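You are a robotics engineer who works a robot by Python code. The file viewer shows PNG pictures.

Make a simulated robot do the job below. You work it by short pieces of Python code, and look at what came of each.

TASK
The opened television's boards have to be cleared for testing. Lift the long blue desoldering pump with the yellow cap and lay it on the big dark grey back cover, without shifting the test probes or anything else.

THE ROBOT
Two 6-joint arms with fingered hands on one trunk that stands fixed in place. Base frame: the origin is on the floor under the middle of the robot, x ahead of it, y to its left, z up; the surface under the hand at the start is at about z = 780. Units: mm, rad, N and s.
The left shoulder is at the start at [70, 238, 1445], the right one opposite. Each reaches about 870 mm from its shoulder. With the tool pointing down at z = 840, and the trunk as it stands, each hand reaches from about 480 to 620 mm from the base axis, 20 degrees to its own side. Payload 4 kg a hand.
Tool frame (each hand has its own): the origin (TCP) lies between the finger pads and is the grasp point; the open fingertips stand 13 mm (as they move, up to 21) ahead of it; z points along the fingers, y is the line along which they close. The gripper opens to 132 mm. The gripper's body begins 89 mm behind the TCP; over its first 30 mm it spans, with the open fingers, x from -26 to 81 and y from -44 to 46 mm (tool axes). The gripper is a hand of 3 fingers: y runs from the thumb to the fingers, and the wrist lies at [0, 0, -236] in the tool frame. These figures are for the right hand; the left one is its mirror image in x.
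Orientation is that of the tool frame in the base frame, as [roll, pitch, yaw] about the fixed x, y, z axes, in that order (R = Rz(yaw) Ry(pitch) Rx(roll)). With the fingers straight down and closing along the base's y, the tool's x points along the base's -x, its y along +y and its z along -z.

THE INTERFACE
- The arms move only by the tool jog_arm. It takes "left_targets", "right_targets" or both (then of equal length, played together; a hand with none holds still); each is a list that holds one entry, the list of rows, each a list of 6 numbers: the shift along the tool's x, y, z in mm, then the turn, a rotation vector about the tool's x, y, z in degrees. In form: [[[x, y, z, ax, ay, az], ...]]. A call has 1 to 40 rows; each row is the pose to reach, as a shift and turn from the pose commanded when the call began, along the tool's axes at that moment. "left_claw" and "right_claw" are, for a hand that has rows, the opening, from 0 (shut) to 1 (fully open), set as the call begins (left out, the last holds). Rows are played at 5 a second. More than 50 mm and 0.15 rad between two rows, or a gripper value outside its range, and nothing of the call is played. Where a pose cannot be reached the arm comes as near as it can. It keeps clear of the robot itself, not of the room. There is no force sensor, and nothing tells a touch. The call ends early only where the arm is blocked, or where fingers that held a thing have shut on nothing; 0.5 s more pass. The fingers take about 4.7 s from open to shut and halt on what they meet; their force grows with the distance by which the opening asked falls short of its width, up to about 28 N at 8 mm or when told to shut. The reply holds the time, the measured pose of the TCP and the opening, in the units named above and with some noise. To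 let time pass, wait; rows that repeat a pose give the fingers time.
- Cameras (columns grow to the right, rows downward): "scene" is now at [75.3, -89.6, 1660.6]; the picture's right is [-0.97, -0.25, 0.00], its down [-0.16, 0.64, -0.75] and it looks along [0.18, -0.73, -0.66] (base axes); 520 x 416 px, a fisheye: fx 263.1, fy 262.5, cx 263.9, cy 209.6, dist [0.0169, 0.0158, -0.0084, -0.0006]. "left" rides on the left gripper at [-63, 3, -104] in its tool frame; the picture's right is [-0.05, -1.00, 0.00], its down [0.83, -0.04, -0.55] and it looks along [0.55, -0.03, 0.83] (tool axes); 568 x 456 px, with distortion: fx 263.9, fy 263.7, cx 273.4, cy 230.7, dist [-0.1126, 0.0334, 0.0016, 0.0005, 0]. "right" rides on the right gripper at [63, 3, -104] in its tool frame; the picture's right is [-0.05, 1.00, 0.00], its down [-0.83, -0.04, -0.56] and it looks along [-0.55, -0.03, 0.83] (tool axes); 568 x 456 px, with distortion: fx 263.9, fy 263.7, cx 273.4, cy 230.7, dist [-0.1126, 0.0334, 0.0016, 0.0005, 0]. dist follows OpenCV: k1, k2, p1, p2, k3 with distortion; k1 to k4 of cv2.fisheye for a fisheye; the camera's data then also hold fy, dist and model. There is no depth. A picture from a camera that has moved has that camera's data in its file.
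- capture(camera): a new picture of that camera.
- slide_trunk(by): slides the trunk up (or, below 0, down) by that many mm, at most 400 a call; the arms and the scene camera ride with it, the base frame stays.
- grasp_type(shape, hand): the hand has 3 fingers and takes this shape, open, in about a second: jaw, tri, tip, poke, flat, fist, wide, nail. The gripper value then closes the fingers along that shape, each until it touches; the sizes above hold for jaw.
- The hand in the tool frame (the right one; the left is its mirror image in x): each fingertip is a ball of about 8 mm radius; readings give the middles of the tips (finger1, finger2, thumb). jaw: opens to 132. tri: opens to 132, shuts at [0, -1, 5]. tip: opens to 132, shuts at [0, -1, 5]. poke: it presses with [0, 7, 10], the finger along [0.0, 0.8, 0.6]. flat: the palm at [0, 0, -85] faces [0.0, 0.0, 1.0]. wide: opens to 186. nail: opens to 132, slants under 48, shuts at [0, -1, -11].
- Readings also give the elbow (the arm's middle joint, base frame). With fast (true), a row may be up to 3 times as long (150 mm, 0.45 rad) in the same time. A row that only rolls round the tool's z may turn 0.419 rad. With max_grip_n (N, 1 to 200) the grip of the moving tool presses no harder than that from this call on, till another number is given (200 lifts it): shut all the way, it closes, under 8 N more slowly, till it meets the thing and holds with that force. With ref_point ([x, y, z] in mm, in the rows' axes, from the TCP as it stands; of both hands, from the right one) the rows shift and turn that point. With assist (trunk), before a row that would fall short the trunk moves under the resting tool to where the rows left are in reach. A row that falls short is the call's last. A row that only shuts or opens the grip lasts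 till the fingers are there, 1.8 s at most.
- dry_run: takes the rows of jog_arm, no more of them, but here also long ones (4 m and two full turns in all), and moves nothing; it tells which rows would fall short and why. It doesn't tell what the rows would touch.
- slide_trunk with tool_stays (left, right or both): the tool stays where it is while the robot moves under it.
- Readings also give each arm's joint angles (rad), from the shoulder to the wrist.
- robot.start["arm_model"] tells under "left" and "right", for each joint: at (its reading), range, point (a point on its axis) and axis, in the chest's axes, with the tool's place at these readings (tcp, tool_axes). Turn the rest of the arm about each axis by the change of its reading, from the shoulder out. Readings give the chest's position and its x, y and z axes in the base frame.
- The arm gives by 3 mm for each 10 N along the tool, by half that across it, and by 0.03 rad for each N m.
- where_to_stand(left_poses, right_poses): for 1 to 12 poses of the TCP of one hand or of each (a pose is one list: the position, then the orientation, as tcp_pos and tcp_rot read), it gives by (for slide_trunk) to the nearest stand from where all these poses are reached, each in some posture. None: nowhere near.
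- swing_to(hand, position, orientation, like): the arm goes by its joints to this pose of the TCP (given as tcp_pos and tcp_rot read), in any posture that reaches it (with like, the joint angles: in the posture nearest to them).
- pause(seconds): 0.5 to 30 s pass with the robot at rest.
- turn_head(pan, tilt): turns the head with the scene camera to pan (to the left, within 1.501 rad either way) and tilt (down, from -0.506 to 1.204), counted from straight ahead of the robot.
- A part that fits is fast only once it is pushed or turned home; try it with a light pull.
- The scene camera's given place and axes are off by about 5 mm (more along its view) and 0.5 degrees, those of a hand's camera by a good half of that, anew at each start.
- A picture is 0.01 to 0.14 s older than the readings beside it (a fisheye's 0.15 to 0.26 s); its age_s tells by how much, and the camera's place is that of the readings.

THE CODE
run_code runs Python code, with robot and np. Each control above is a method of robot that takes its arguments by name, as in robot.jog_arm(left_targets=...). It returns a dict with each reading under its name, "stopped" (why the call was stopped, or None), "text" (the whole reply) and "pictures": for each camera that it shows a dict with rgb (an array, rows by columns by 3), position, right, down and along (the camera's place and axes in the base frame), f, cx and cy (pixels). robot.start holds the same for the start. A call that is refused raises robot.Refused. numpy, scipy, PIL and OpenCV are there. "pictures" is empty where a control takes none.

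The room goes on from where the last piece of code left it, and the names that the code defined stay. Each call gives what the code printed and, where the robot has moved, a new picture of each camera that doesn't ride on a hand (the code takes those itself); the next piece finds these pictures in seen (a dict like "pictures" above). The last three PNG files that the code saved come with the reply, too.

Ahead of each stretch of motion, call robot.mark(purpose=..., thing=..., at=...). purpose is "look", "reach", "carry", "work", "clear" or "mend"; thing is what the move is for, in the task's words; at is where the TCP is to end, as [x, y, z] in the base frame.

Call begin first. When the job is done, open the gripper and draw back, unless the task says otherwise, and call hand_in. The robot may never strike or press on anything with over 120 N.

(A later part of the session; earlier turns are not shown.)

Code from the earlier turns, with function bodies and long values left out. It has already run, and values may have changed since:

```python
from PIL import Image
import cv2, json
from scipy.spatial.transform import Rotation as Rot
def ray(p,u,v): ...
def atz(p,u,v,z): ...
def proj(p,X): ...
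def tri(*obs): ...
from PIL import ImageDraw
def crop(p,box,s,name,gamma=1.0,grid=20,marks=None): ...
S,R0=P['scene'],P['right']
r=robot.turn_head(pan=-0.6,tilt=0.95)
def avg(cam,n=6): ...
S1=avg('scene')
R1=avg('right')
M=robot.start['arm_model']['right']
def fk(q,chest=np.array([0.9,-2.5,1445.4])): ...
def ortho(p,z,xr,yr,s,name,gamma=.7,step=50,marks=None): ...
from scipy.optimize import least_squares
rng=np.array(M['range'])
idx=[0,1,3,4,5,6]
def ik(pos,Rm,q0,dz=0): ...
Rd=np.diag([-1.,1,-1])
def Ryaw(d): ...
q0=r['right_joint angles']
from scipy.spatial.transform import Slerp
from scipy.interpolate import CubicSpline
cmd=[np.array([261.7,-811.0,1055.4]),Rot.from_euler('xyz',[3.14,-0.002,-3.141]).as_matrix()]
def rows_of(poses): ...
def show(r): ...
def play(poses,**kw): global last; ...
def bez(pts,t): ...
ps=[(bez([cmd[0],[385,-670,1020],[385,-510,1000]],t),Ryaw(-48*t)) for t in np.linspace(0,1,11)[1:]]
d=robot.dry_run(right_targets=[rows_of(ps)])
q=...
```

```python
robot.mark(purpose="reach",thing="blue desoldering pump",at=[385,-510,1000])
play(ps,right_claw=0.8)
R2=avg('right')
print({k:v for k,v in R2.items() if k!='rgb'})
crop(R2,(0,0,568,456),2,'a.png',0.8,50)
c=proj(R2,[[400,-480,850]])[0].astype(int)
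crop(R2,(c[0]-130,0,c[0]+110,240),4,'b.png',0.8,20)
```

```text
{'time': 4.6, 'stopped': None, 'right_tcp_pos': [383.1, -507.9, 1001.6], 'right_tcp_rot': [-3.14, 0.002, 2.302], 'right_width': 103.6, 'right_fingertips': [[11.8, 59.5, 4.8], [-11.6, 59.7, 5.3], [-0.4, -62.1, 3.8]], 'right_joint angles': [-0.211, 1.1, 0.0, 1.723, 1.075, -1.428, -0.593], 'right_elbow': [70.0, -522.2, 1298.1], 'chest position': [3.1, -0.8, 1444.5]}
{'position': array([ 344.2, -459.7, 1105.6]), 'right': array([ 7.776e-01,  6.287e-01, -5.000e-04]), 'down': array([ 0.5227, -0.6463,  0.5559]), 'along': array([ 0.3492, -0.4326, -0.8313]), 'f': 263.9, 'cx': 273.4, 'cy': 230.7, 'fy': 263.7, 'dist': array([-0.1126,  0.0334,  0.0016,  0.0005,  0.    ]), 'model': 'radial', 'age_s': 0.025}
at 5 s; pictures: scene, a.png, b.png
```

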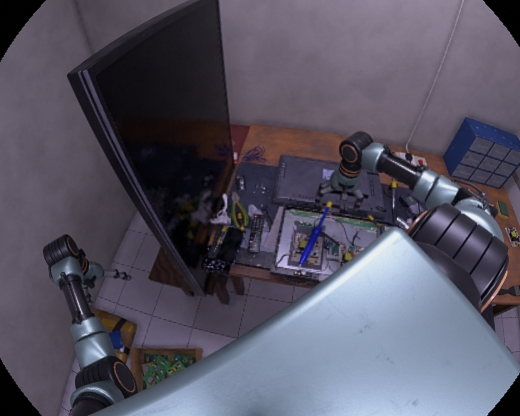

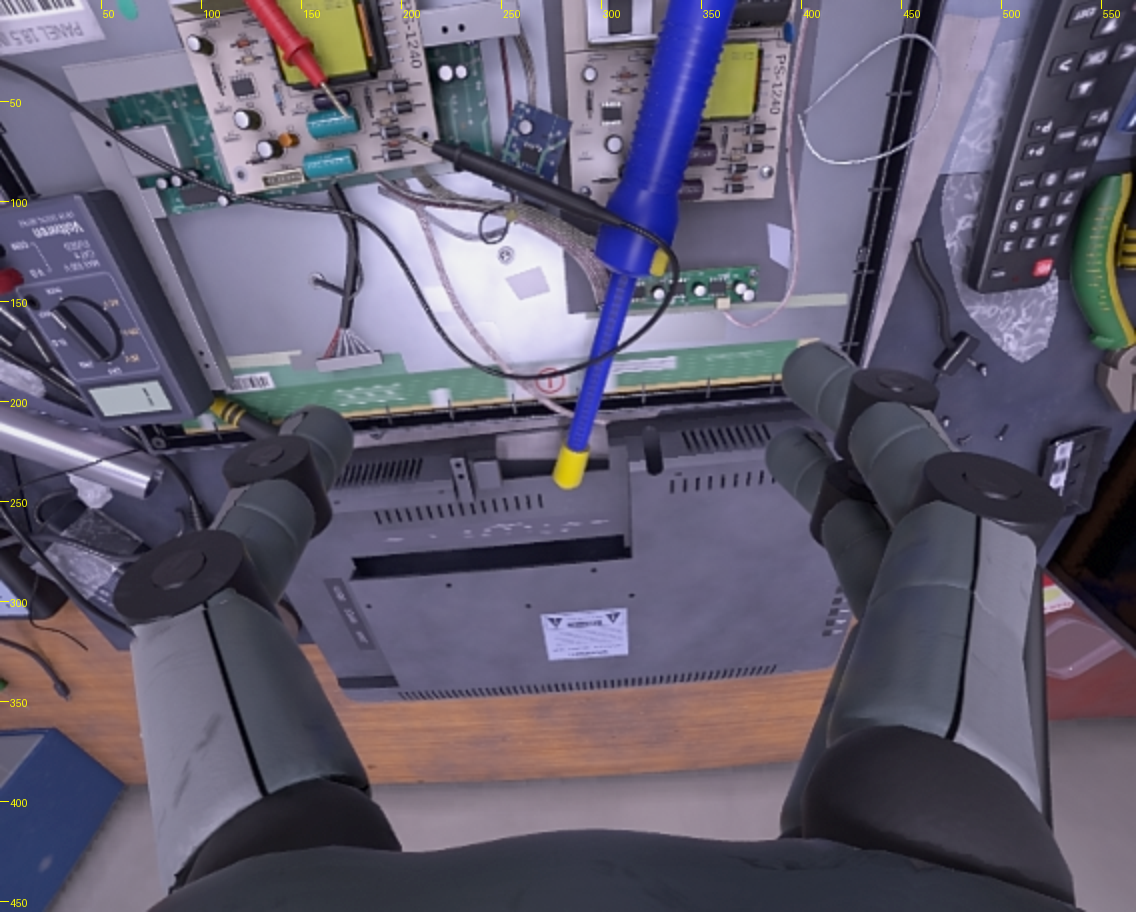

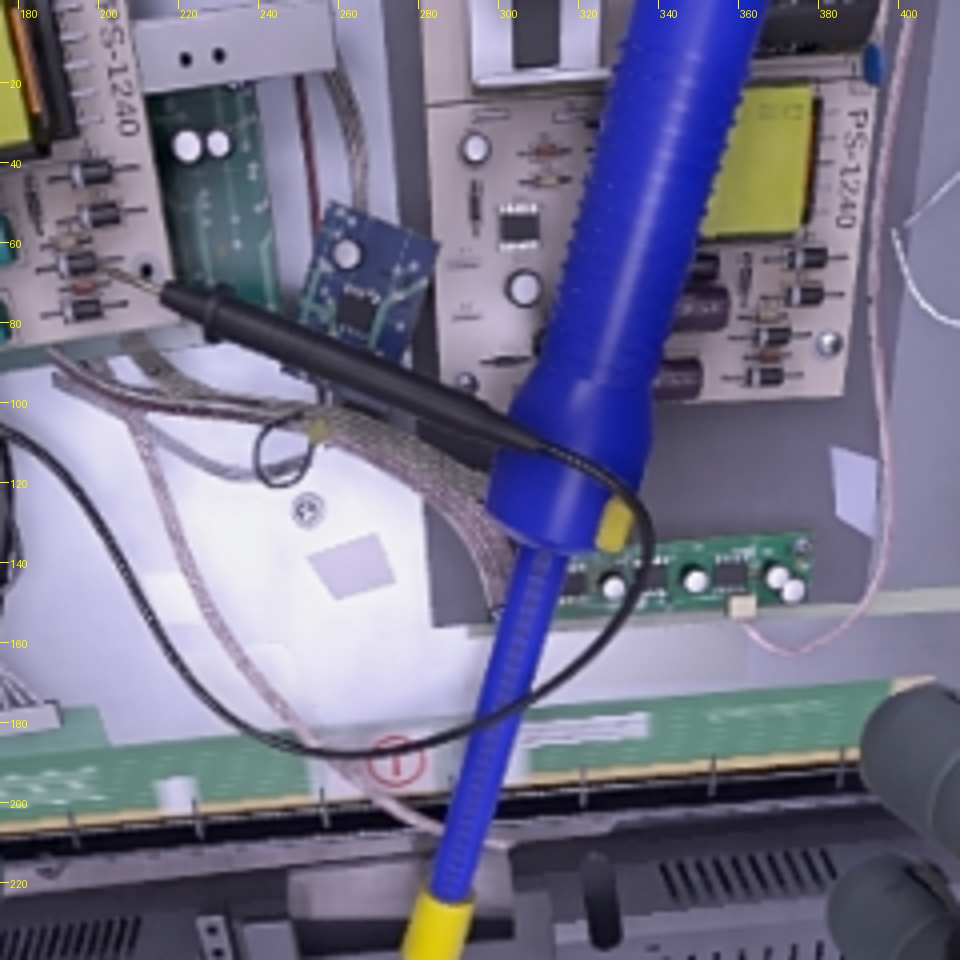

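```python
crop(R2,(270,70,350,150),12,'a.png',0.6,10)
print('probe tail',tri((R2,309.5,110.5),(R1,522,217.5)))
print('probe guard',tri((R2,229,77),(R1,520.5,165)))
print('probe nose',tri((R2,215.5,72.5),(R1,520,157)))
print('probe tip',tri((R2,200,66.5),(R1,519.5,145)))
print('button',tri((R2,329,130.5),(R1,512.5,231)))
print('cap',tri((R2,284.5,234),(R1,412,253.5),(S1,328,203.5)))
print('screw',tri((R2,252.2,126.7),(R1,475,186.5)))
print('tie',tri((R2,255,107),(R1,492,182)))
print('label',tri((R2,292,317),(R1,338,304),(S1,329,174)))
print('red nose',tri((R2,160,42),(R1,548,122)))
print('board screw',tri((R2,292,95),(R1,505,194)))
# lead over the rod from S1
print('lead over rod',tri((R2,300,177),(S1,322,217)))
```

```text
probe tail (array([ 390.5, -468.6,  864.6]), [0.9, 0.9])
probe guard (array([ 319.6, -492.1,  848.3]), [1.4, 1.4])
probe nose (array([ 308.6, -496.6,  847.3]), [0.9, 0.9])
probe tip (array([ 294.4, -501.3,  843.7]), [1.2, 1.2])
button (array([ 415.4, -469.8,  862.7]), [1.5, 1.5])
cap (array([ 473.6, -595.8,  831.1]), [1.7, 0.7, 1.6])
screw (array([ 363. , -519.9,  819.2]), [1.7, 1.7])
tie (array([ 353.3, -501.4,  825.7]), [1.5, 1.5])
label (array([ 586.3, -708.5,  833.3]), [3.2, 1.8, 2.9])
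red nose (array([ 263.2, -501.9,  865.4]), [1.9, 1.9])
board screw (array([ 374.6, -470. ,  823.5]), [1.6, 1.6])
lead over rod (array([ 435.2, -525.8,  840.8]), [1.1, 1.1])
at 5 s; pictures: a.png
```

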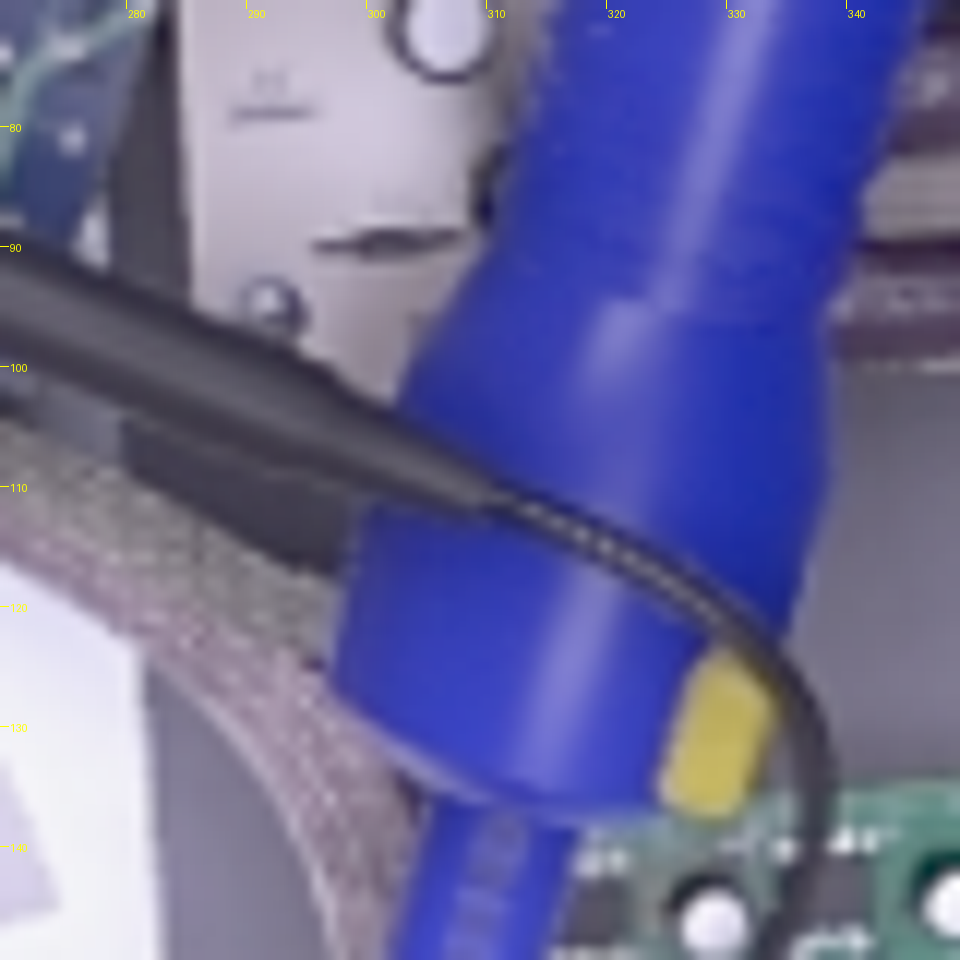

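```python
def blue(p):
    a=p['rgb'].astype(float); return (a[...,2]-(a[...,0]+a[...,1])/2)/(a[...,2]+20)
B=blue(R2)
for v in (3,10,20,30,40,50,60,70,80,88,100,108,120,126,145,155,165,185,200,215):
    row=B[v,270:380];ii=np.where(row>0.45)[0]+270
    print(v,ii.min(),ii.max())
B1=blue(R1)
for u in (488,492,505,510,515,530,535,540,550,560,566):
    col=B1[188:240,u];ii=np.where(col>0.45)[0]+188
    print(u,ii.min(),ii.max())
crop(R2,(280,0,400,110),8,'a.png',0.7,10)
```

```text
3 334 367
10 331 365
20 329 362
30 327 358
40 324 355
50 321 351
60 319 350
70 316 347
80 313 344
88 311 341
100 304 338
108 309 338
120 299 335
126 298 326
145 303 316
155 301 313
165 298 310
185 293 304
200 289 301
215 285 295
488 222 226
492 220 227
505 207 231
510 207 229
515 206 227
530 203 221
535 201 218
540 199 217
550 196 213
560 192 211
566 190 209
at 5 s; pictures: a.png
```

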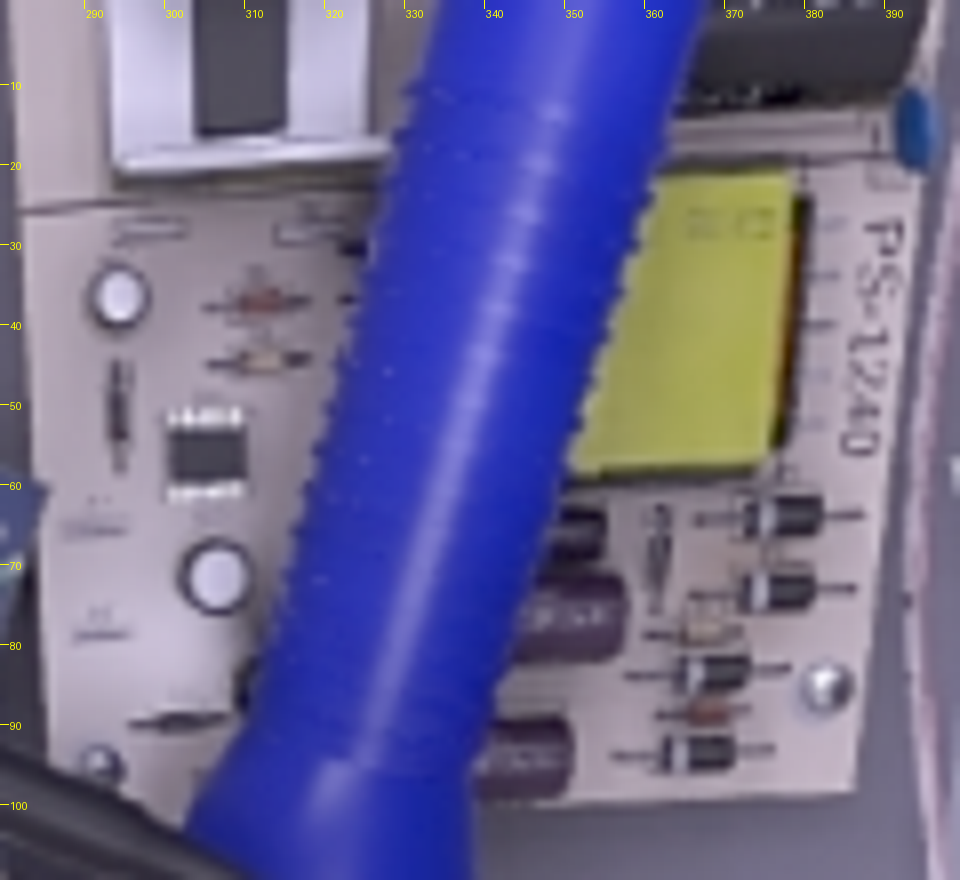

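```python
obs=[]
for v,a,b in [(3,334,367),(10,331,365),(20,329,362),(30,327,358),(40,324,355),(50,321,351),(60,319,350),(70,316,347),(80,313,344),(88,311,341)]:
    obs+=[(ray(R2,a-.5,v),0),(ray(R2,b+.5,v),0)]
for v,a,b in [(145,303,316),(155,301,313),(165,298,310),(185,293,304),(200,289,301),(215,285,295)]:
    obs+=[(ray(R2,a-.5,v),1),(ray(R2,b+.5,v),1)]
for u,a,b in [(535,201,218),(540,199,217),(550,196,213),(560,192,211),(566,190,209)]:
    obs+=[(ray(R1,u,a-.5),0),(ray(R1,u,b+.5),0)]
obs+=[(ray(R1,492,219.5),1),(ray(R1,492,226.5),1),(ray(R1,411,253),2)]
def fitaxis(obs):
    def f(x):
        A=np.array([x[0],-420,x[1]]);Bp=np.array([x[2],-595,x[3]]);a=(Bp-A)/np.linalg.norm(Bp-A)
        out=[]
        for (o,d),k in obs:
            n=np.cross(a,d);n/=np.linalg.norm(n);out.append(abs((o-A)@n)-[x[4],x[5],0][k])
        return out
    s=least_squares(f,[379,853,473,831,13,6]);x=s.x
    A=np.array([x[0],-420,x[1]]);Bp=np.array([x[2],-595,x[3]]);a=(Bp-A)/np.linalg.norm(Bp-A)
    print(x.round(1),'rms',np.sqrt(np.mean(s.fun**2)).round(2),'dir',a.round(3),'yaw',np.degrees(np.arctan2(a[1],a[0])).round(1),'slope',np.degrees(np.arcsin(a[2])).round(1))
    return A,a
A,ax=fitaxis(obs)
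lat=np.cross([0,0,1],ax);lat/=np.linalg.norm(lat);up=np.cross(ax,lat)
def loc(X): X=np.array(X)-A; return np.array([X@ax,X@lat,X@up]).round(1)
for n,X in dict(tail=[390.5,-468.6,864.6],guard=[319.6,-492.1,848.3],tip=[294.4,-501.3,843.7],button=[415.4,-469.8,862.7],cap=[473.6,-595.8,831.1]).items(): print(n,loc(X))
def along_axis(p,u,v):
    o,d=ray(p,u,v);s=np.linalg.lstsq(np.stack([ax,-d],1),o-A,rcond=None)[0];return round(s[0],1)
print('nozzle',along_axis(S1,298.5,267),'collar start',along_axis(R2,323,95),'collar end',along_axis(R2,312,134),'cap',along_axis(R2,288,224),along_axis(R2,283,244))
for z in (840,850):
  print(z,[loc(atz(R2,*uv,z)) for uv in [(378,21),(376,57),(351,59),(361,21),(294,20),(327,18)]])
print(tri((R2,376,57),(R1,547.5,216)),tri((R2,294.5,36.5),(R1,545,177)),tri((R2,306.5,71.5),(R1,527.5,194)))
```

```text
[379.2 849.7 473.2 827.1  12.8   6.4] rms 0.71 dir [ 0.47  -0.875 -0.113] yaw -61.8 slope -6.5
tail [ 46.2 -13.1  20.2]
guard [ 35.2 -86.6   2.6]
tip [  32.  -113.2   -2.4]
button [59.1  8.3 19.8]
cap [200.4  -0.    4.1]
nozzle -112.9 collar start 35.8 collar end 73.2 cap 188.5 222.8
840 [array([-28.8,  29.6, -13.1]), array([ -3.3,  37.5, -10.2]), array([ 3. , 16.3, -9.4]), array([-25.7,  15.6, -12.7]), array([-15. , -39.1, -11.5]), array([-21.7, -12.7, -12.3])]
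850 [array([-28.1,  26.6,  -2.9]), array([-3.6, 34.2, -0.1]), array([ 2.5, 13.8,  0.6]), array([-25.1,  13.1,  -2.6]), array([-14.8, -39.5,  -1.4]), array([-21.3, -14.1,  -2.1])]
(array([ 408.2, -397.2,  838.3]), [2.5, 2.5]) (array([ 344. , -431.8,  834. ]), [1.5, 1.5]) (array([ 370.1, -445.8,  834.9]), [1.9, 1.9])
at 5 s; pictures: none, as the robot has not moved
```

```python
Rg=np.stack([-ax,lat,-up],1)
H=A+5*ax+70*up
sl=Slerp([0,1],Rot.from_matrix([cmd[1],Rg]))
ps=[(bez([cmd[0],H+60*up,H],t),sl(min(1,t*1.25)).as_matrix()) for t in np.linspace(0,1,9)[1:]]
d=robot.dry_run(right_targets=[rows_of(ps)]);print(d['text'])
if 'every row is in reach' in d['text']:
    robot.mark(purpose="reach",thing="blue desoldering pump",at=H.tolist())
    play(ps,right_claw=0.44)
    R3=avg('right');print(H,Rot.from_matrix(Rg).as_euler('xyz'))
    crop(R3,(0,0,568,456),2,'a.png',0.8,50,marks=proj(R3,[A+s*ax for s in (-113,-50,0,5,36,73,188,222)]))
    crop(R3,(160,60,400,300),4,'b.png',0.7,20)
```

```text
every row is in reach
right fingertips at the last pose, as now bent (base frame): [[431.0, -391.0, 916.0], [442.0, -412.0, 913.0], [329.0, -459.0, 915.0]]
{'time': 6.5, 'stopped': None, 'right_tcp_pos': [383.6, -431.0, 919.0], 'right_tcp_rot': [3.14, -0.113, 2.066], 'right_width': 57.7, 'right_fingertips': [[11.6, 35.5, 4.3], [-12.0, 36.2, 4.2], [0.3, -37.9, 3.8]], 'right_joint angles': [-0.084, 0.688, 0.0, 1.607, 0.787, -1.564, -0.476], 'right_elbow': [78.2, -441.0, 1199.1], 'chest position': [3.3, -0.4, 1444.5]}
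[ 385.33296026 -431.3608035   918.7032706 ] [ 3.14159265 -0.11348328  2.06351668]
at 7 s; pictures: scene, a.png, b.png
```

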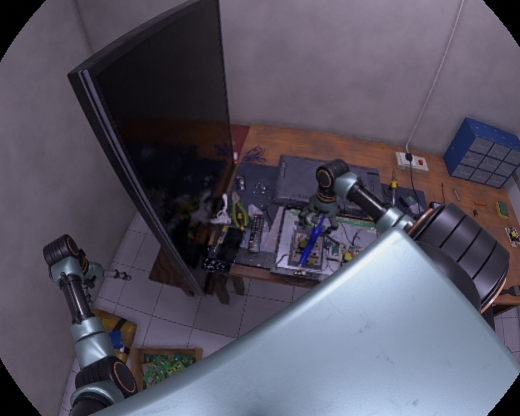

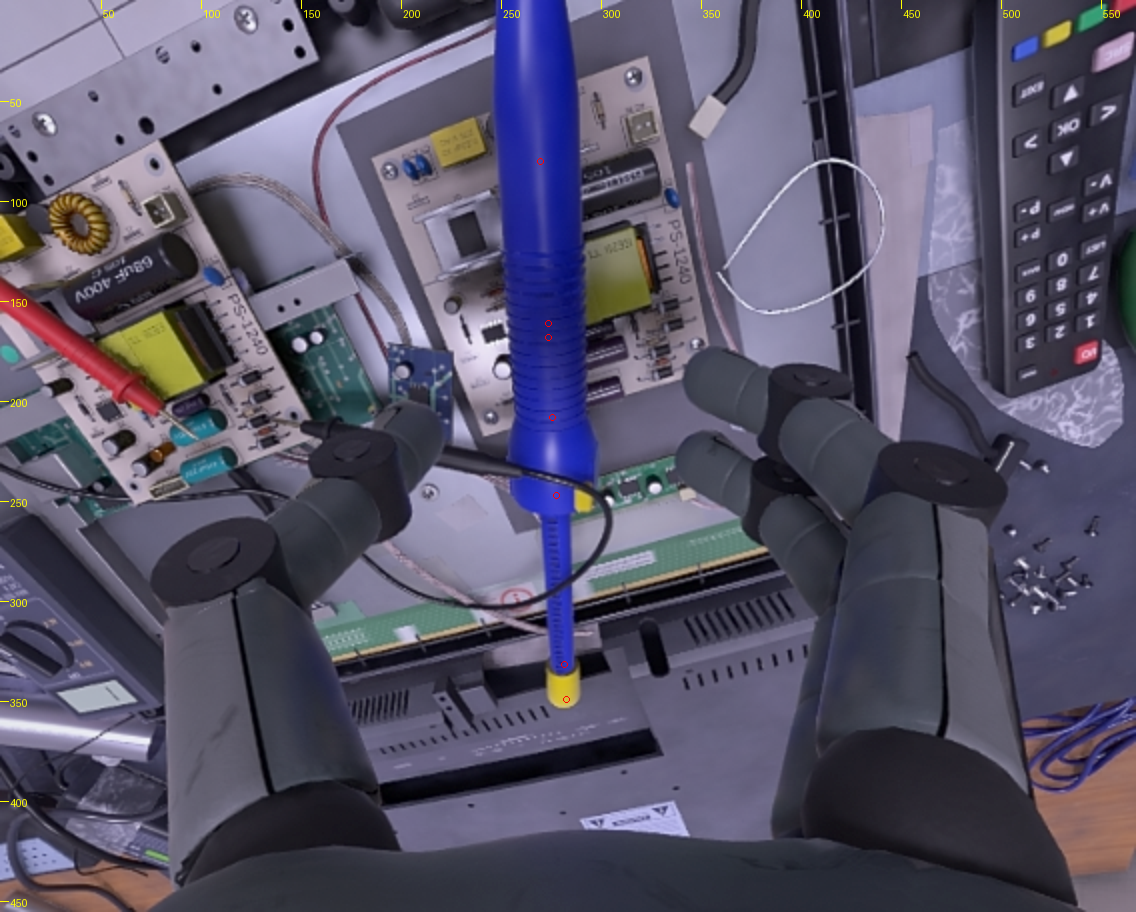

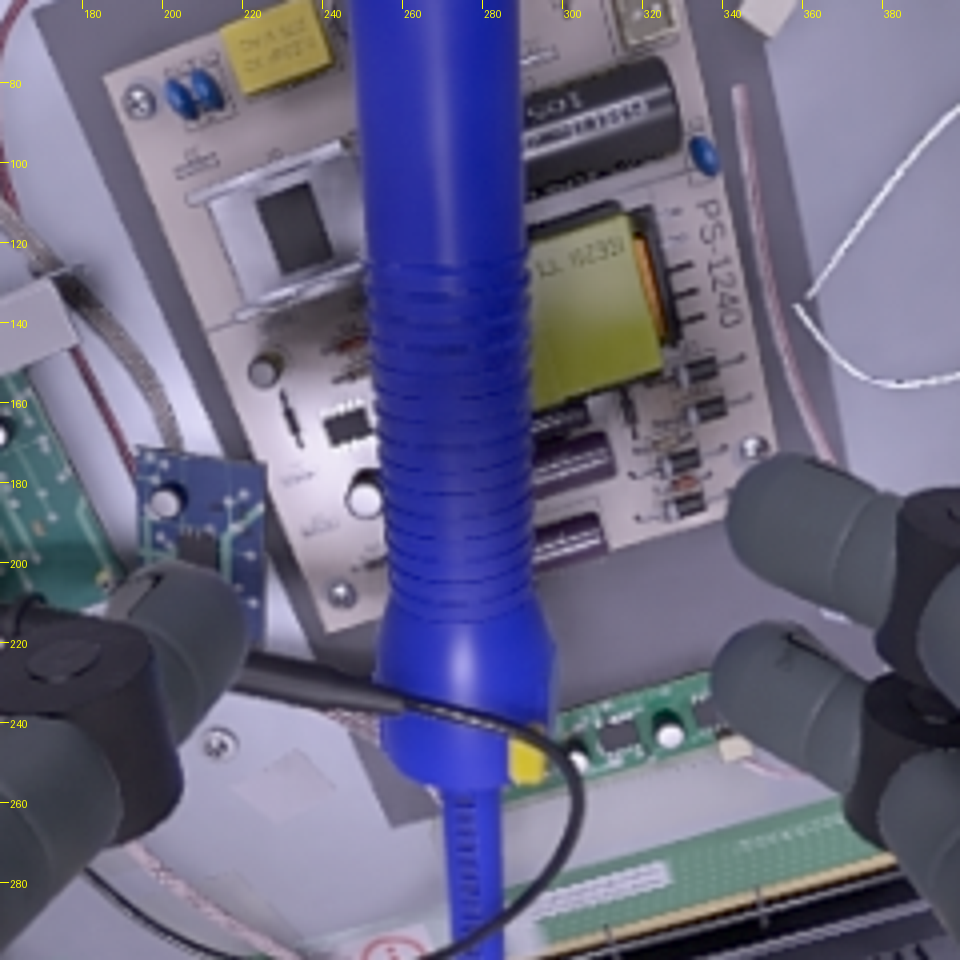

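```python
crop(R3,(100,180,340,440),4,'a.png',0.7,20)
crop(R2,(160,200,340,350),6,'b.png',0.7,20)
crop(R1,(270,210,420,330),7,'c.png',0.7,20)
print('tail',tri((R3,260,236),(R2,309.5,110.5),(R1,522,217.5)))
print('screw',tri((R3,214,245.3),(R2,252.2,126.7),(R1,475,186.5)))
print('bscrew',tri((R3,244.7,208),(R2,292,95),(R1,505,194)))
print('bscrew2',tri((R3,347.7,171.3),(R2,382.7,85.5)))
print('button',tri((R3,291,249),(R2,329,130.5),(R1,512.5,231)))
print('trafo',tri((R3,325,151),(R2,376,57)),tri((R3,316.5,113),(R2,378,21)))
print('sink',tri((R3,218,138),(R2,294,20.5)))
print('cap',tri((R3,251,183),(R2,306.5,71.5),(R1,527.5,194)))
B=blue(R3)
for v in (60,70,80,90,100,110,120,135,150,165,180,195,205,262,270,278,305,315,325):
    row=B[v,235:310];ii=np.where(row>0.42)[0]+235
    print(v,ii.min(),ii.max(),end='; ')
```

```text
tail (array([ 391. , -468.5,  864.5]), [0.9, 0.5, 1.3])
screw (array([ 363.9, -519.7,  818.7]), [1.5, 1.1, 2.4])
bscrew (array([ 375.2, -470.2,  823.8]), [1.4, 1.0, 2.3])
bscrew2 (array([ 438. , -406.5,  823.3]), [0.2, 0.2])
button (array([ 416.1, -469.6,  862.5]), [1.1, 1.1, 2.0])
trafo (array([ 408.9, -399.2,  843.5]), [0.4, 0.4]) (array([ 391.1, -380. ,  841.5]), [0.3, 0.3])
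sink (array([ 337.5, -424.2,  836.8]), [0.2, 0.2])
cap (array([ 370.9, -445.4,  834.2]), [1.3, 1.4, 2.5])
60 247 288; 70 248 289; 80 249 289; 90 250 290; 100 250 290; 110 251 290; 120 252 291; 135 252 291; 150 253 291; 165 255 292; 180 255 291; 195 257 292; 205 257 293; 262 270 284; 270 271 285; 278 272 285; 305 273 287; 315 274 286; 325 275 286;
at 7 s; pictures: a.png, b.png, c.png
```

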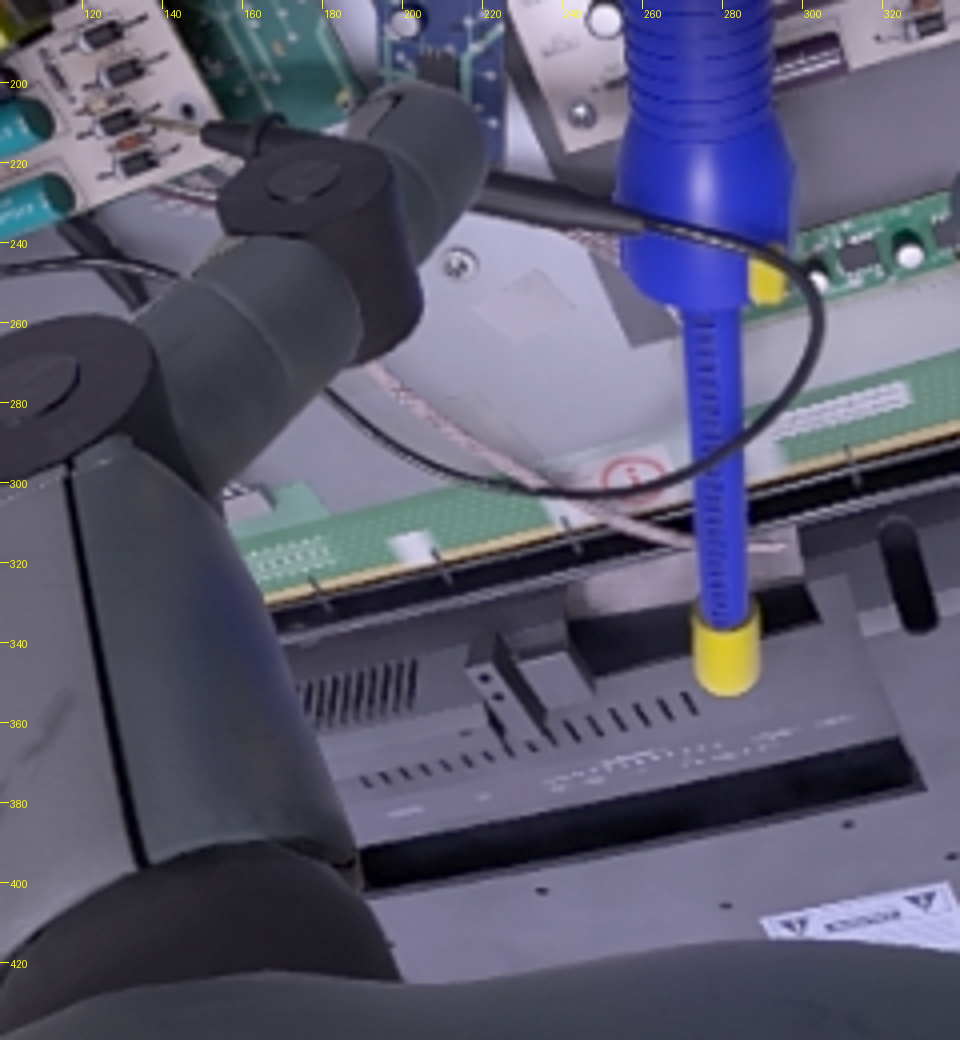

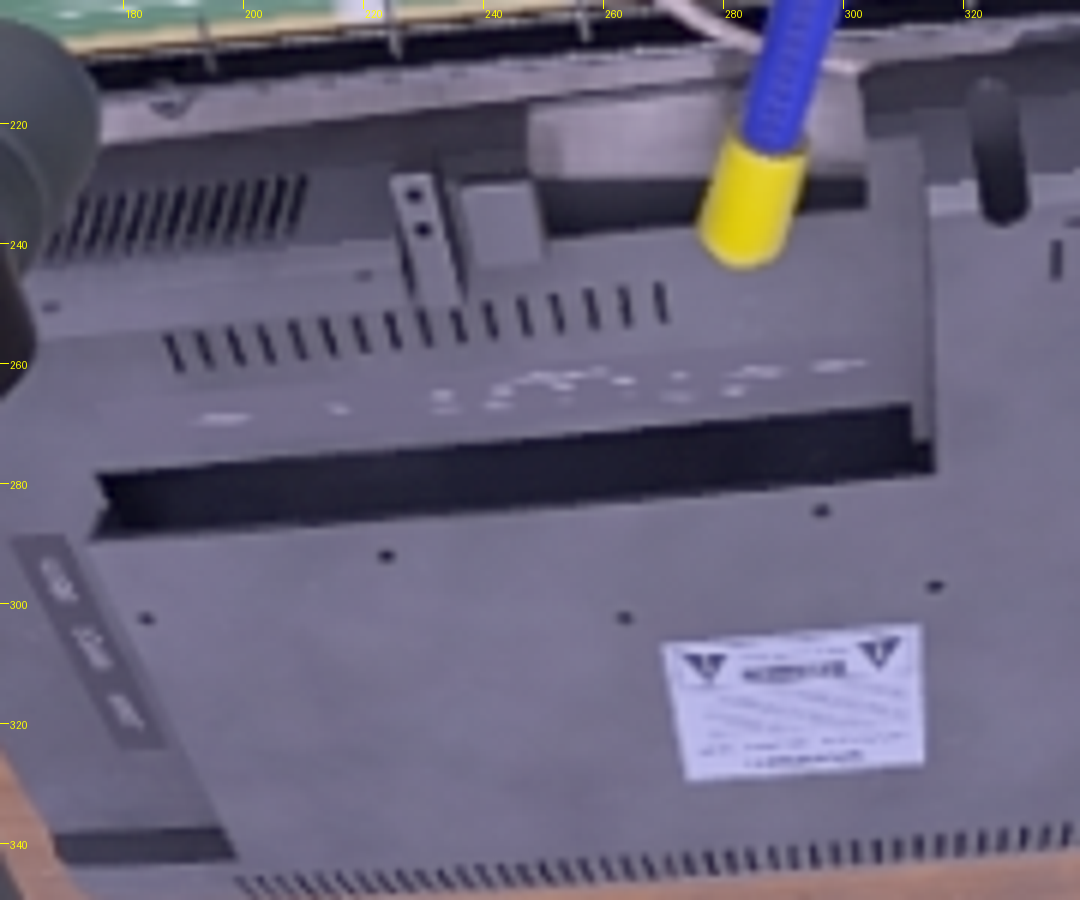

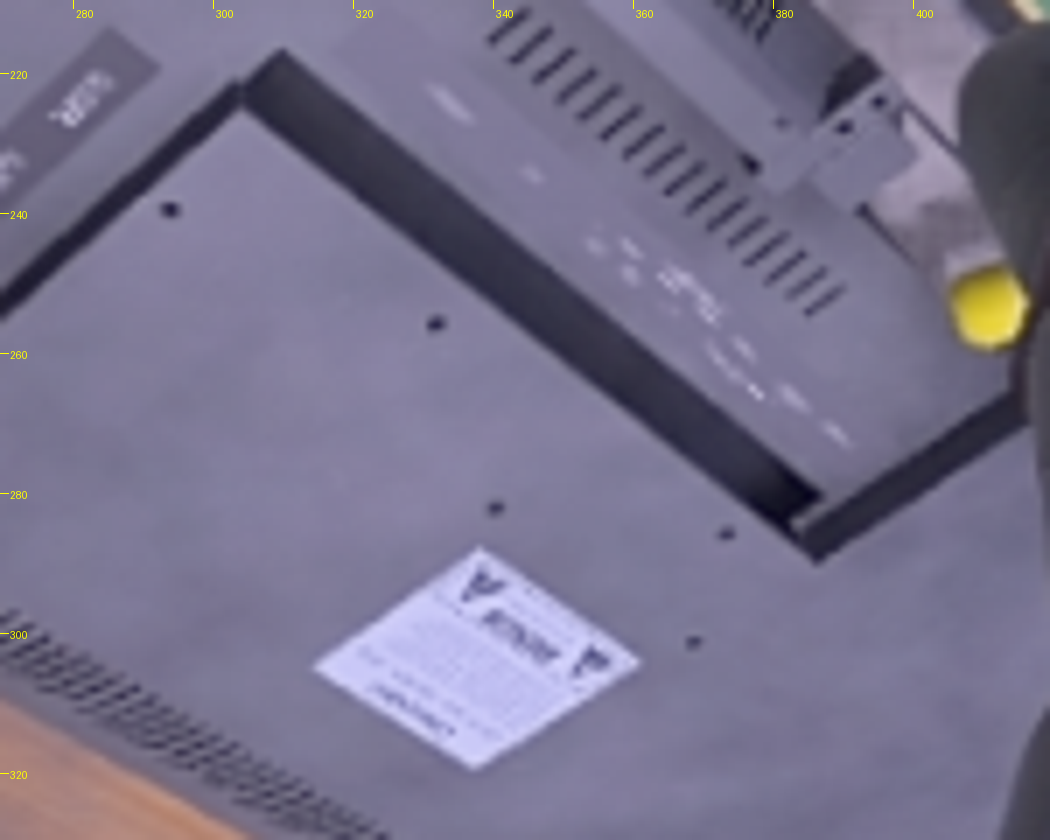

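```python
tracks={
'tail':{3:(260,236),2:(309.5,110.5),1:(522,217.5)},
'screw':{3:(214,245.3),2:(252.2,126.7),1:(475,186.5)},
'bscrew':{3:(244.7,208),2:(292,95),1:(505,194)},
'bscrew2':{3:(347.7,171.3),2:(382.7,85.5)},
'button':{3:(291,249),2:(329,130.5),1:(512.5,231)},
'trafo':{3:(325,151),2:(376,57)},'trafo2':{3:(316.5,113),2:(378,21)},
'capac':{3:(251,183),2:(306.5,71.5),1:(527.5,194)},
'h1':{3:(234.9,402.2),2:(223.9,292.1),1:(331.7,255.7)},
'h2':{3:(281,406),2:(263.7,302.5),1:(340.3,282)},
'h3':{3:(311.6,385.6),2:(296.4,284.6),1:(373.3,285.7)},
'h4':{3:(338,393.5),2:(315.4,297.2),1:(368.6,301.2)},
'h5':{2:(183.9,302.6),1:(293.8,239.4)},
'l1':{3:(289.5,408.5),2:(270,306.6),1:(338.1,287.5)},
'l2':{3:(336.7,400),2:(312.7,303.4),1:(361.2,304)},
'l3':{2:(313.6,326.8),1:(337.3,319.6)},
'l4':{2:(273.8,329.5),1:(314.1,304.8)},
'step':{3:(331.3,377),2:(315.5,278.2),1:(386.3,290)},
'k1':{3:(220.6,349),2:(228.6,232),1:(395.1,224)},
'k2':{3:(223.8,353.7),2:(229.9,237.7),1:(390.2,227.6)},
'slot':{3:(271.7,355.3),2:(269.6,250),1:(387.6,252.4)},
'bcap':{3:(200.5,185),2:(261.8,63),1:(505.8,181.3)},
'nose':{3:(150,212.5),2:(215.5,72.5),1:(520,157)},
}
cams={1:R1,2:R2,3:R3}
def corr(p,x):
    C=np.stack([p['right'],p['down'],p['along']],1);C2=C@Rot.from_rotvec(x[:3]).as_matrix()
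    q=dict(p);q['right'],q['down'],q['along']=C2.T;q['position']=p['position']+C@x[3:6];return q
names=list(tracks)
X0=np.array([tri(*[(cams[k],*uv) for k,uv in tracks[n].items()])[0] for n in names])
def f(x):
    cs={k:corr(cams[k],x[:6]+x[6*k:6*k+6]) for k in cams};X=x[24:].reshape(-1,3);out=[]
    for n,Xi in zip(names,X):
        for k,uv in tracks[n].items(): out+=list((proj(cs[k],Xi)[0]-uv)/0.4)
    pr=np.r_[x[:3]/0.005,x[3:6]/3]
    for k in cams: pr=np.r_[pr,x[6*k:6*k+3]/0.001,x[6*k+3:6*k+6]/0.5]
    return np.r_[out,pr]
s=least_squares(f,np.r_[np.zeros(24),X0.ravel()],x_scale='jac')
mount=s.x[:6];print(np.degrees(mount[:3]).round(2),mount[3:].round(1),np.sqrt(np.mean(s.fun**2)))
C={k:corr(cams[k],s.x[:6]+s.x[6*k:6*k+6]) for k in cams}
PT=dict(zip(names,s.x[24:].reshape(-1,3)))
obs=[]
for v,a,b in [(3,334,367),(10,331,365),(20,329,362),(30,327,358),(40,324,355),(50,321,351),(60,319,350),(70,316,347),(80,313,344),(88,311,341)]: obs+=[(ray(C[2],a-.5,v),0),(ray(C[2],b+.5,v),0)]
for v,a,b in [(145,303,316),(155,301,313),(165,298,310),(185,293,304),(200,289,301),(215,285,295)]: obs+=[(ray(C[2],a-.5,v),1),(ray(C[2],b+.5,v),1)]
for u,a,b in [(535,201,218),(540,199,217),(550,196,213),(560,192,211),(566,190,209)]: obs+=[(ray(C[1],u,a-.5),0),(ray(C[1],u,b+.5),0)]
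for v,a,b in [(80,249,289),(100,250,290),(120,252,291),(135,252,291),(150,253,291),(165,255,292),(180,255,291),(195,257,292)]: obs+=[(ray(C[3],a-.5,v),0),(ray(C[3],b+.5,v),0)]
for v,a,b in [(262,270,284),(270,271,285),(278,272,285),(315,274,286),(325,275,286)]: obs+=[(ray(C[3],a-.5,v),1),(ray(C[3],b+.5,v),1)]
obs+=[(ray(C[1],411,253),2)]
A,ax=fitaxis(obs);lat=np.cross([0,0,1],ax);lat/=np.linalg.norm(lat);up=np.cross(ax,lat)
for n in names: print(n,PT[n].round(1),loc(PT[n]))
# lead
l2=np.array([(309.5,110.5),(320,115),(329,121),(335,127),(337.5,135),(336,145),(329,157),(318,167),(305,175),(290,182),(275,186.5),(262,187.5),(247,185),(232,177),(220,165),(212,152),(204,135),(195,120),(186,111),(176,106)])
l3=np.array([(260,236),(272,238),(285,241),(295,245.5),(301.5,252),(304,260),(302,270),(296,280),(287,288),(277,294),(262,300),(247,303),(230,302),(215,298),(200,291),(188,282)])
l2d=CubicSpline(np.arange(len(l2)),l2)(np.linspace(0,len(l2)-1,300))
for uv in l3:
    c=[(tri((C[3],*uv),(C[2],*w))) for w in l2d];c=[x for x in c if 810<x[0][2]<900]
    b=min(c,key=lambda x:x[1][0]);print(uv,b,loc(b[0]))
```

```text
[0.08 0.8  0.92] [-1.4  0.2 -3.1] 2.8838200390134103
[380.7 862.6 473.  839.3  12.2   6.2] rms 0.52 dir [ 0.464 -0.878 -0.117] yaw -62.2 slope -6.7
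tail [ 390.9 -464.   874.5] [ 42.  -11.5  17. ]
screw [ 365.3 -513.5  827.4] [ 79.1 -57.2 -26.1]
bscrew [ 376.4 -465.3  835.1] [ 41.  -24.9 -22.9]
bscrew2 [ 436.2 -404.3  837.1] [ 14.9  56.5 -23.9]
button [ 415.5 -465.5  872.6] [54.9  9.5 16.5]
trafo [ 408.1 -397.2  856.2] [-6.6 34.9 -7.2]
trafo2 [ 391.1 -378.8  855.4] [-30.5  28.5 -10.8]
capac [ 372.2 -441.2  846.2] [ 16.7 -17.4 -14.6]
h1 [ 467.8 -724.7  837.7] [310.9 -65.2  11.5]
h2 [ 526.4 -705.7  839.1] [321.3  -4.5  14.1]
h3 [ 539.2 -646.1  840.8] [274.7  34.7  10.3]
h4 [ 579.1 -648.4  841.1] [295.1  68.9  13.1]
h5 [ 432.9 -784.8  835.4] [ 347.8 -124.1   13.4]
l1 [ 540.3 -708.1  838.4] [329.9   6.7  14.4]
l2 [ 585.3 -661.2  841.3] [309.2  68.4  14.9]
l3 [ 627.3 -702.4  840.4] [364.9  86.4  20.6]
l4 [ 581.  -749.2  838.6] [384.8  23.6  21.1]
step [ 551.7 -620.3  841.6] [257.7  57.8   9.2]
k1 [ 415.4 -631.2  836.9] [204.7 -67.9  -1.8]
k2 [ 421.5 -637.6  836.7] [213.1 -65.5  -1. ]
slot [ 476.7 -627.8  828.1] [231.1 -12.1  -7.5]
bcap [ 340.3 -464.4  828.1] [ 24.3 -56.4 -31.8]
nose [ 311.6 -490.   854.9] [ 30.4 -93.7  -4.2]
[260. 236.] (array([ 391.2, -464.5,  873. ]), [0.1, 0.1]) [ 42.8 -11.4  15.5]
[272. 238.] (array([ 399.1, -461.8,  874.5]), [0.0, 0.0]) [43.9 -3.2 17.1]
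[285. 241.] (array([ 408.2, -460.4,  874.1]), [0.0, 0.0]) [46.9  5.5 17.1]
[295.  245.5] (array([ 415.9, -460.4,  874.8]), [0.0, 0.0]) [50.4 12.3 18.2]
[301.5 252. ] (array([ 422.4, -463.1,  874.9]), [0.0, 0.0]) [55.8 16.8 18.9]
[304. 260.] (array([ 426.9, -468. ,  875.4]), [0.0, 0.0]) [62.1 18.5 20.2]
[302. 270.] (array([ 427.3, -472.9,  881.1]), [0.0, 0.0]) [65.9 16.6 26.4]
[296. 280.] (array([ 436.4, -495.7,  860.6]), [0.0, 0.0]) [92.6 14.   8.9]
[287. 288.] (array([ 433.8, -506.5,  860.1]), [0.0, 0.0]) [100.9   6.6   9.3]
[277. 294.] (array([ 431.2, -520. ,  854.5]), [0.0, 0.0]) [112.2  -2.    5. ]
[262. 300.] (array([ 425.2, -538.9,  845.8]), [0.1, 0.1]) [127.  -16.1  -2. ]
[247. 303.] (array([ 416.1, -554.6,  838.4]), [0.1, 0.1]) [137.5 -31.5  -8.2]
[230. 302.] (array([ 402.1, -568.2,  829.7]), [0.2, 0.2]) [143.9 -50.2 -16.2]
[215. 298.] (array([ 387.4, -573.1,  825.9]), [0.0, 0.0]) [141.9 -65.5 -20.3]
[200. 291.] (array([ 371.1, -572.7,  824. ]), [0.3, 0.3]) [134.2 -79.7 -23.1]
[188. 282.] (array([ 356.4, -569. ,  821.4]), [0.1, 0.1]) [124.4 -91.  -26.9]
at 7 s; pictures: none, as the robot has not moved
```

```python
for n in names: print(n,{k:(proj(C[k],PT[n])[0]-uv).round(1).tolist() for k,uv in tracks[n].items()})
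print(s.x[6:24].reshape(3,6).round(4), s.status, s.nfev)
for k in cams: print(k,cams[k]['position'],cams[k]['right'],cams[k]['down'],cams[k]['along'])
p=R3
for uv in [(522,217),(300,20),(100,100)]:
    o,d=ray(p,*uv);print(uv,proj(p,o+300*d))
```

```text
tail {3: [-0.4, 0.2], 2: [0.4, -0.4], 1: [-0.4, 0.2]}
screw {3: [-1.0, -0.4], 2: [0.2, -0.6], 1: [-0.9, 1.9]}
bscrew {3: [-0.7, -0.6], 2: [-0.1, -0.4], 1: [-0.7, 2.0]}
bscrew2 {3: [0.5, 0.2], 2: [-0.5, -0.4]}
button {3: [-0.2, 0.3], 2: [0.2, -0.7], 1: [-0.5, 0.4]}
trafo {3: [0.6, 0.3], 2: [-0.6, -0.5]}
trafo2 {3: [-0.2, -0.1], 2: [0.2, 0.2]}
capac {3: [-1.0, 0.1], 2: [0.5, -1.3], 1: [-1.5, 2.1]}
h1 {3: [0.1, -0.2], 2: [-0.2, 0.1], 1: [0.1, 0.1]}
h2 {3: [0.2, -0.1], 2: [-0.3, 0.1], 1: [0.1, 0.1]}
h3 {3: [0.2, -0.0], 2: [-0.2, 0.0], 1: [0.1, 0.0]}
h4 {3: [0.0, -0.1], 2: [-0.1, 0.0], 1: [0.0, 0.1]}
h5 {2: [0.0, 0.0], 1: [0.0, -0.0]}
l1 {3: [0.1, -0.2], 2: [-0.3, 0.1], 1: [0.1, 0.1]}
l2 {3: [0.1, -0.3], 2: [-0.3, 0.3], 1: [0.1, 0.2]}
l3 {2: [-0.0, -0.1], 1: [-0.0, 0.1]}
l4 {2: [0.0, 0.0], 1: [0.0, -0.1]}
step {3: [0.2, -0.1], 2: [-0.3, 0.1], 1: [0.1, -0.0]}
k1 {3: [-0.1, -0.1], 2: [-0.1, -0.2], 1: [-0.1, 0.5]}
k2 {3: [-0.0, -0.1], 2: [-0.2, -0.2], 1: [-0.1, 0.4]}
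slot {3: [0.2, 0.0], 2: [-0.3, -0.3], 1: [-0.0, 0.3]}
bcap {3: [3.2, 1.0], 2: [0.4, 4.5], 1: [5.5, -9.7]}
nose {3: [-1.5, -0.2], 2: [0.8, -1.0], 1: [-1.7, 2.0]}
[[-5.0000e-04  1.1000e-03 -4.0000e-04 -1.5510e-01  6.3190e-01 -6.1130e-01]
 [ 0.0000e+00 -1.0000e-03  1.3000e-03  3.1710e-01 -1.4154e+00  5.6660e-01]
 [ 5.0000e-04  4.0000e-04 -3.0000e-04 -2.0130e-01  7.9010e-01 -4.1500e-02]] 2 5
1 [ 199.9 -809.3 1158.5] [0.0499 0.9987 0.0025] [ 0.8323 -0.043   0.5528] [ 0.5521 -0.0255 -0.8334]
2 [ 344.2 -459.7 1105.6] [ 7.776e-01  6.287e-01 -5.000e-04] [ 0.5227 -0.6463  0.5559] [ 0.3492 -0.4326 -0.8313]
3 [ 363.  -384.2 1028.4] [ 0.9023  0.4312 -0.0053] [ 0.3855 -0.8011  0.4578] [ 0.193  -0.4151 -0.8891]
(522, 217) [[522.01176792 216.97148968]]
(300, 20) [[299.97171027  20.01059446]]
(100, 100) [[ 99.98643829 100.0142799 ]]
at 7 s; pictures: none, as the robot has not moved
```

```python
del tracks['bcap'];names=list(tracks)
X0=np.array([tri(*[(cams[k],*uv) for k,uv in tracks[n].items()])[0] for n in names])
s=least_squares(f,np.r_[np.zeros(24),X0.ravel()],x_scale='jac')
mount=s.x[:6];print(np.degrees(mount[:3]).round(2),mount[3:].round(1),np.sqrt(np.mean(s.fun**2)))
C={k:corr(cams[k],s.x[:6]+s.x[6*k:6*k+6]) for k in cams}
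PT=dict(zip(names,s.x[24:].reshape(-1,3)))
def mkobs(C):
    obs=[]
    for v,a,b in [(3,334,367),(10,331,365),(20,329,362),(30,327,358),(40,324,355),(50,321,351),(60,319,350),(70,316,347),(80,313,344),(88,311,341)]: obs+=[(ray(C[2],a-.5,v),0),(ray(C[2],b+.5,v),0)]
    for v,a,b in [(145,303,316),(155,301,313),(165,298,310),(185,293,304),(200,289,301),(215,285,295)]: obs+=[(ray(C[2],a-.5,v),1),(ray(C[2],b+.5,v),1)]
    for u,a,b in [(535,201,218),(540,199,217),(550,196,213),(560,192,211),(566,190,209)]: obs+=[(ray(C[1],u,a-.5),0),(ray(C[1],u,b+.5),0)]
    for v,a,b in [(80,249,289),(100,250,290),(120,252,291),(135,252,291),(150,253,291),(165,255,292),(180,255,291),(195,257,292)]: obs+=[(ray(C[3],a-.5,v),0),(ray(C[3],b+.5,v),0)]
    for v,a,b in [(262,270,284),(270,271,285),(278,272,285),(315,274,286),(325,275,286)]: obs+=[(ray(C[3],a-.5,v),1),(ray(C[3],b+.5,v),1)]
    return obs+[(ray(C[1],411,253),2)]
fitaxis(mkobs(cams))
A,ax=fitaxis(mkobs(C));lat=np.cross([0,0,1],ax);lat/=np.linalg.norm(lat);up=np.cross(ax,lat)
for n in names: print(n,PT[n].round(1),loc(PT[n]))
for uv in l3:
    c=[(tri((C[3],*uv),(C[2],*w))) for w in l2d];c=[x for x in c if 810<x[0][2]<900]
    b=min(c,key=lambda x:x[1][0]);print(uv,b,loc(b[0]))
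T=np.array(last['right_tcp_pos']);Rt=Rot.from_euler('xyz',last['right_tcp_rot']).as_matrix()
mk=[]
for t in last['right_fingertips']:
    X=T+Rt@np.array(t);d=X-C[3]['position'];d/=np.linalg.norm(d);e1=np.cross(d,[1,0,0]);e1/=np.linalg.norm(e1);e2=np.cross(d,e1)
    mk+=list(proj(C[3],[X+8*(np.cos(a)*e1+np.sin(a)*e2) for a in np.linspace(0,6.28,16)]))
crop(R3,(160,150,400,280),5,'a.png',0.7,20,marks=mk)
```

```text
[-0.13 -0.06  0.21] [-1.3 -0.9 -1.4] 0.47549841544962346
[378.8 850.6 472.2 830.3  12.7   6.5] rms 0.5 dir [ 0.468 -0.878 -0.102] yaw -61.9 slope -5.8
[377.1 854.  469.7 834.   12.6   6.4] rms 0.47 dir [ 0.465 -0.88  -0.1  ] yaw -62.1 slope -5.8
tail [ 390.1 -468.7  865.3] [ 47.7 -11.4  16.2]
screw [ 363.1 -519.9  819.6] [ 84.8 -59.1 -26. ]
bscrew [ 374.5 -470.5  825.1] [ 46.1 -25.9 -24.4]
bscrew2 [ 436.1 -406.7  825.4] [ 18.6  58.3 -26.9]
button [ 415.4 -470.   863.3] [60.9 10.4 15.4]
trafo [ 407.2 -399.2  845.1] [-3.4 36.3 -9.3]
trafo2 [ 389.7 -380.   843.1] [-28.2  29.8 -13.9]
capac [ 370.4 -445.6  835.3] [ 21.2 -18.  -16.7]
h1 [ 467.3 -731.2  835.5] [317.5 -65.8  13.4]
h2 [ 526.6 -712.   835.6] [328.2  -4.3  14.6]
h3 [ 540.  -652.1  835.7] [281.7  35.4  10. ]
h4 [ 580.4 -654.1  835.7] [302.3  70.2  12.1]
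h5 [ 431.7 -791.1  835.7] [ 353.6 -125.2   17.3]
l1 [ 540.8 -714.3  834.7] [336.9   7.1  14.6]
l2 [ 586.7 -667.   836.1] [316.5  69.8  13.9]
l3 [ 628.1 -708.   836.5] [371.8  87.2  19.9]
l4 [ 581.2 -755.1  836.2] [391.4  23.7  21.6]
step [ 552.8 -626.1  835.8] [264.8  58.9   8.4]
k1 [ 414.3 -638.2  832.9] [ 2.114e+02 -6.910e+01  1.000e-01]
k2 [ 420.5 -644.6  832.8] [219.8 -66.7   0.8]
slot [ 476.5 -634.4  823.1] [237.9 -12.4  -7.1]
nose [ 308.1 -496.2  847.3] [ 35.6 -96.6  -3.1]
[260. 236.] (array([ 389.9, -468.1,  866.7]), [0.1, 0.1]) [ 47.  -11.2  17.5]
[272. 238.] (array([ 397.8, -465.6,  867.4]), [0.1, 0.1]) [48.4 -3.  18.3]
[285. 241.] (array([ 407.5, -464.1,  866.9]), [0.1, 0.1]) [51.6  6.2 18.1]
[295.  245.5] (array([ 415.4, -464.2,  867.3]), [0.0, 0.0]) [55.3 13.2 18.9]
[301.5 252. ] (array([ 422.2, -467.2,  866.8]), [0.1, 0.1]) [61.2 17.8 19. ]
[304. 260.] (array([ 427.5, -473. ,  866. ]), [0.0, 0.0]) [68.8 19.7 19. ]
[302. 270.] (array([ 428.8, -479.2,  870.1]), [0.0, 0.0]) [74.5 18.  23.7]
[296. 280.] (array([ 419.8, -474.7,  892.1]), [0.0, 0.0]) [64.1 12.1 44.7]
[287. 288.] (array([ 432.6, -510. ,  855.1]), [0.0, 0.0]) [104.8   7.   11.7]
[277. 294.] (array([ 429.9, -523.6,  850. ]), [0.1, 0.1]) [116.1  -1.8   7.7]
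[262. 300.] (array([ 424.2, -544.4,  839.6]), [0.0, 0.0]) [132.8 -16.5  -1.1]
[247. 303.] (array([ 414.9, -560.6,  832.5]), [0.1, 0.1]) [143.4 -32.3  -7.2]
[230. 302.] (array([ 400.5, -574.5,  824.1]), [0.2, 0.2]) [149.8 -51.6 -15. ]
[215. 298.] (array([ 385.3, -579.6,  820.7]), [0.1, 0.1]) [147.5 -67.4 -18.6]
[200. 291.] (array([ 368. , -579.1,  819. ]), [0.2, 0.2]) [139.2 -82.5 -21.2]
[188. 282.] (array([ 353.2, -575.1,  817. ]), [0.2, 0.2]) [129.  -93.7 -24.2]
at 7 s; pictures: a.png
```

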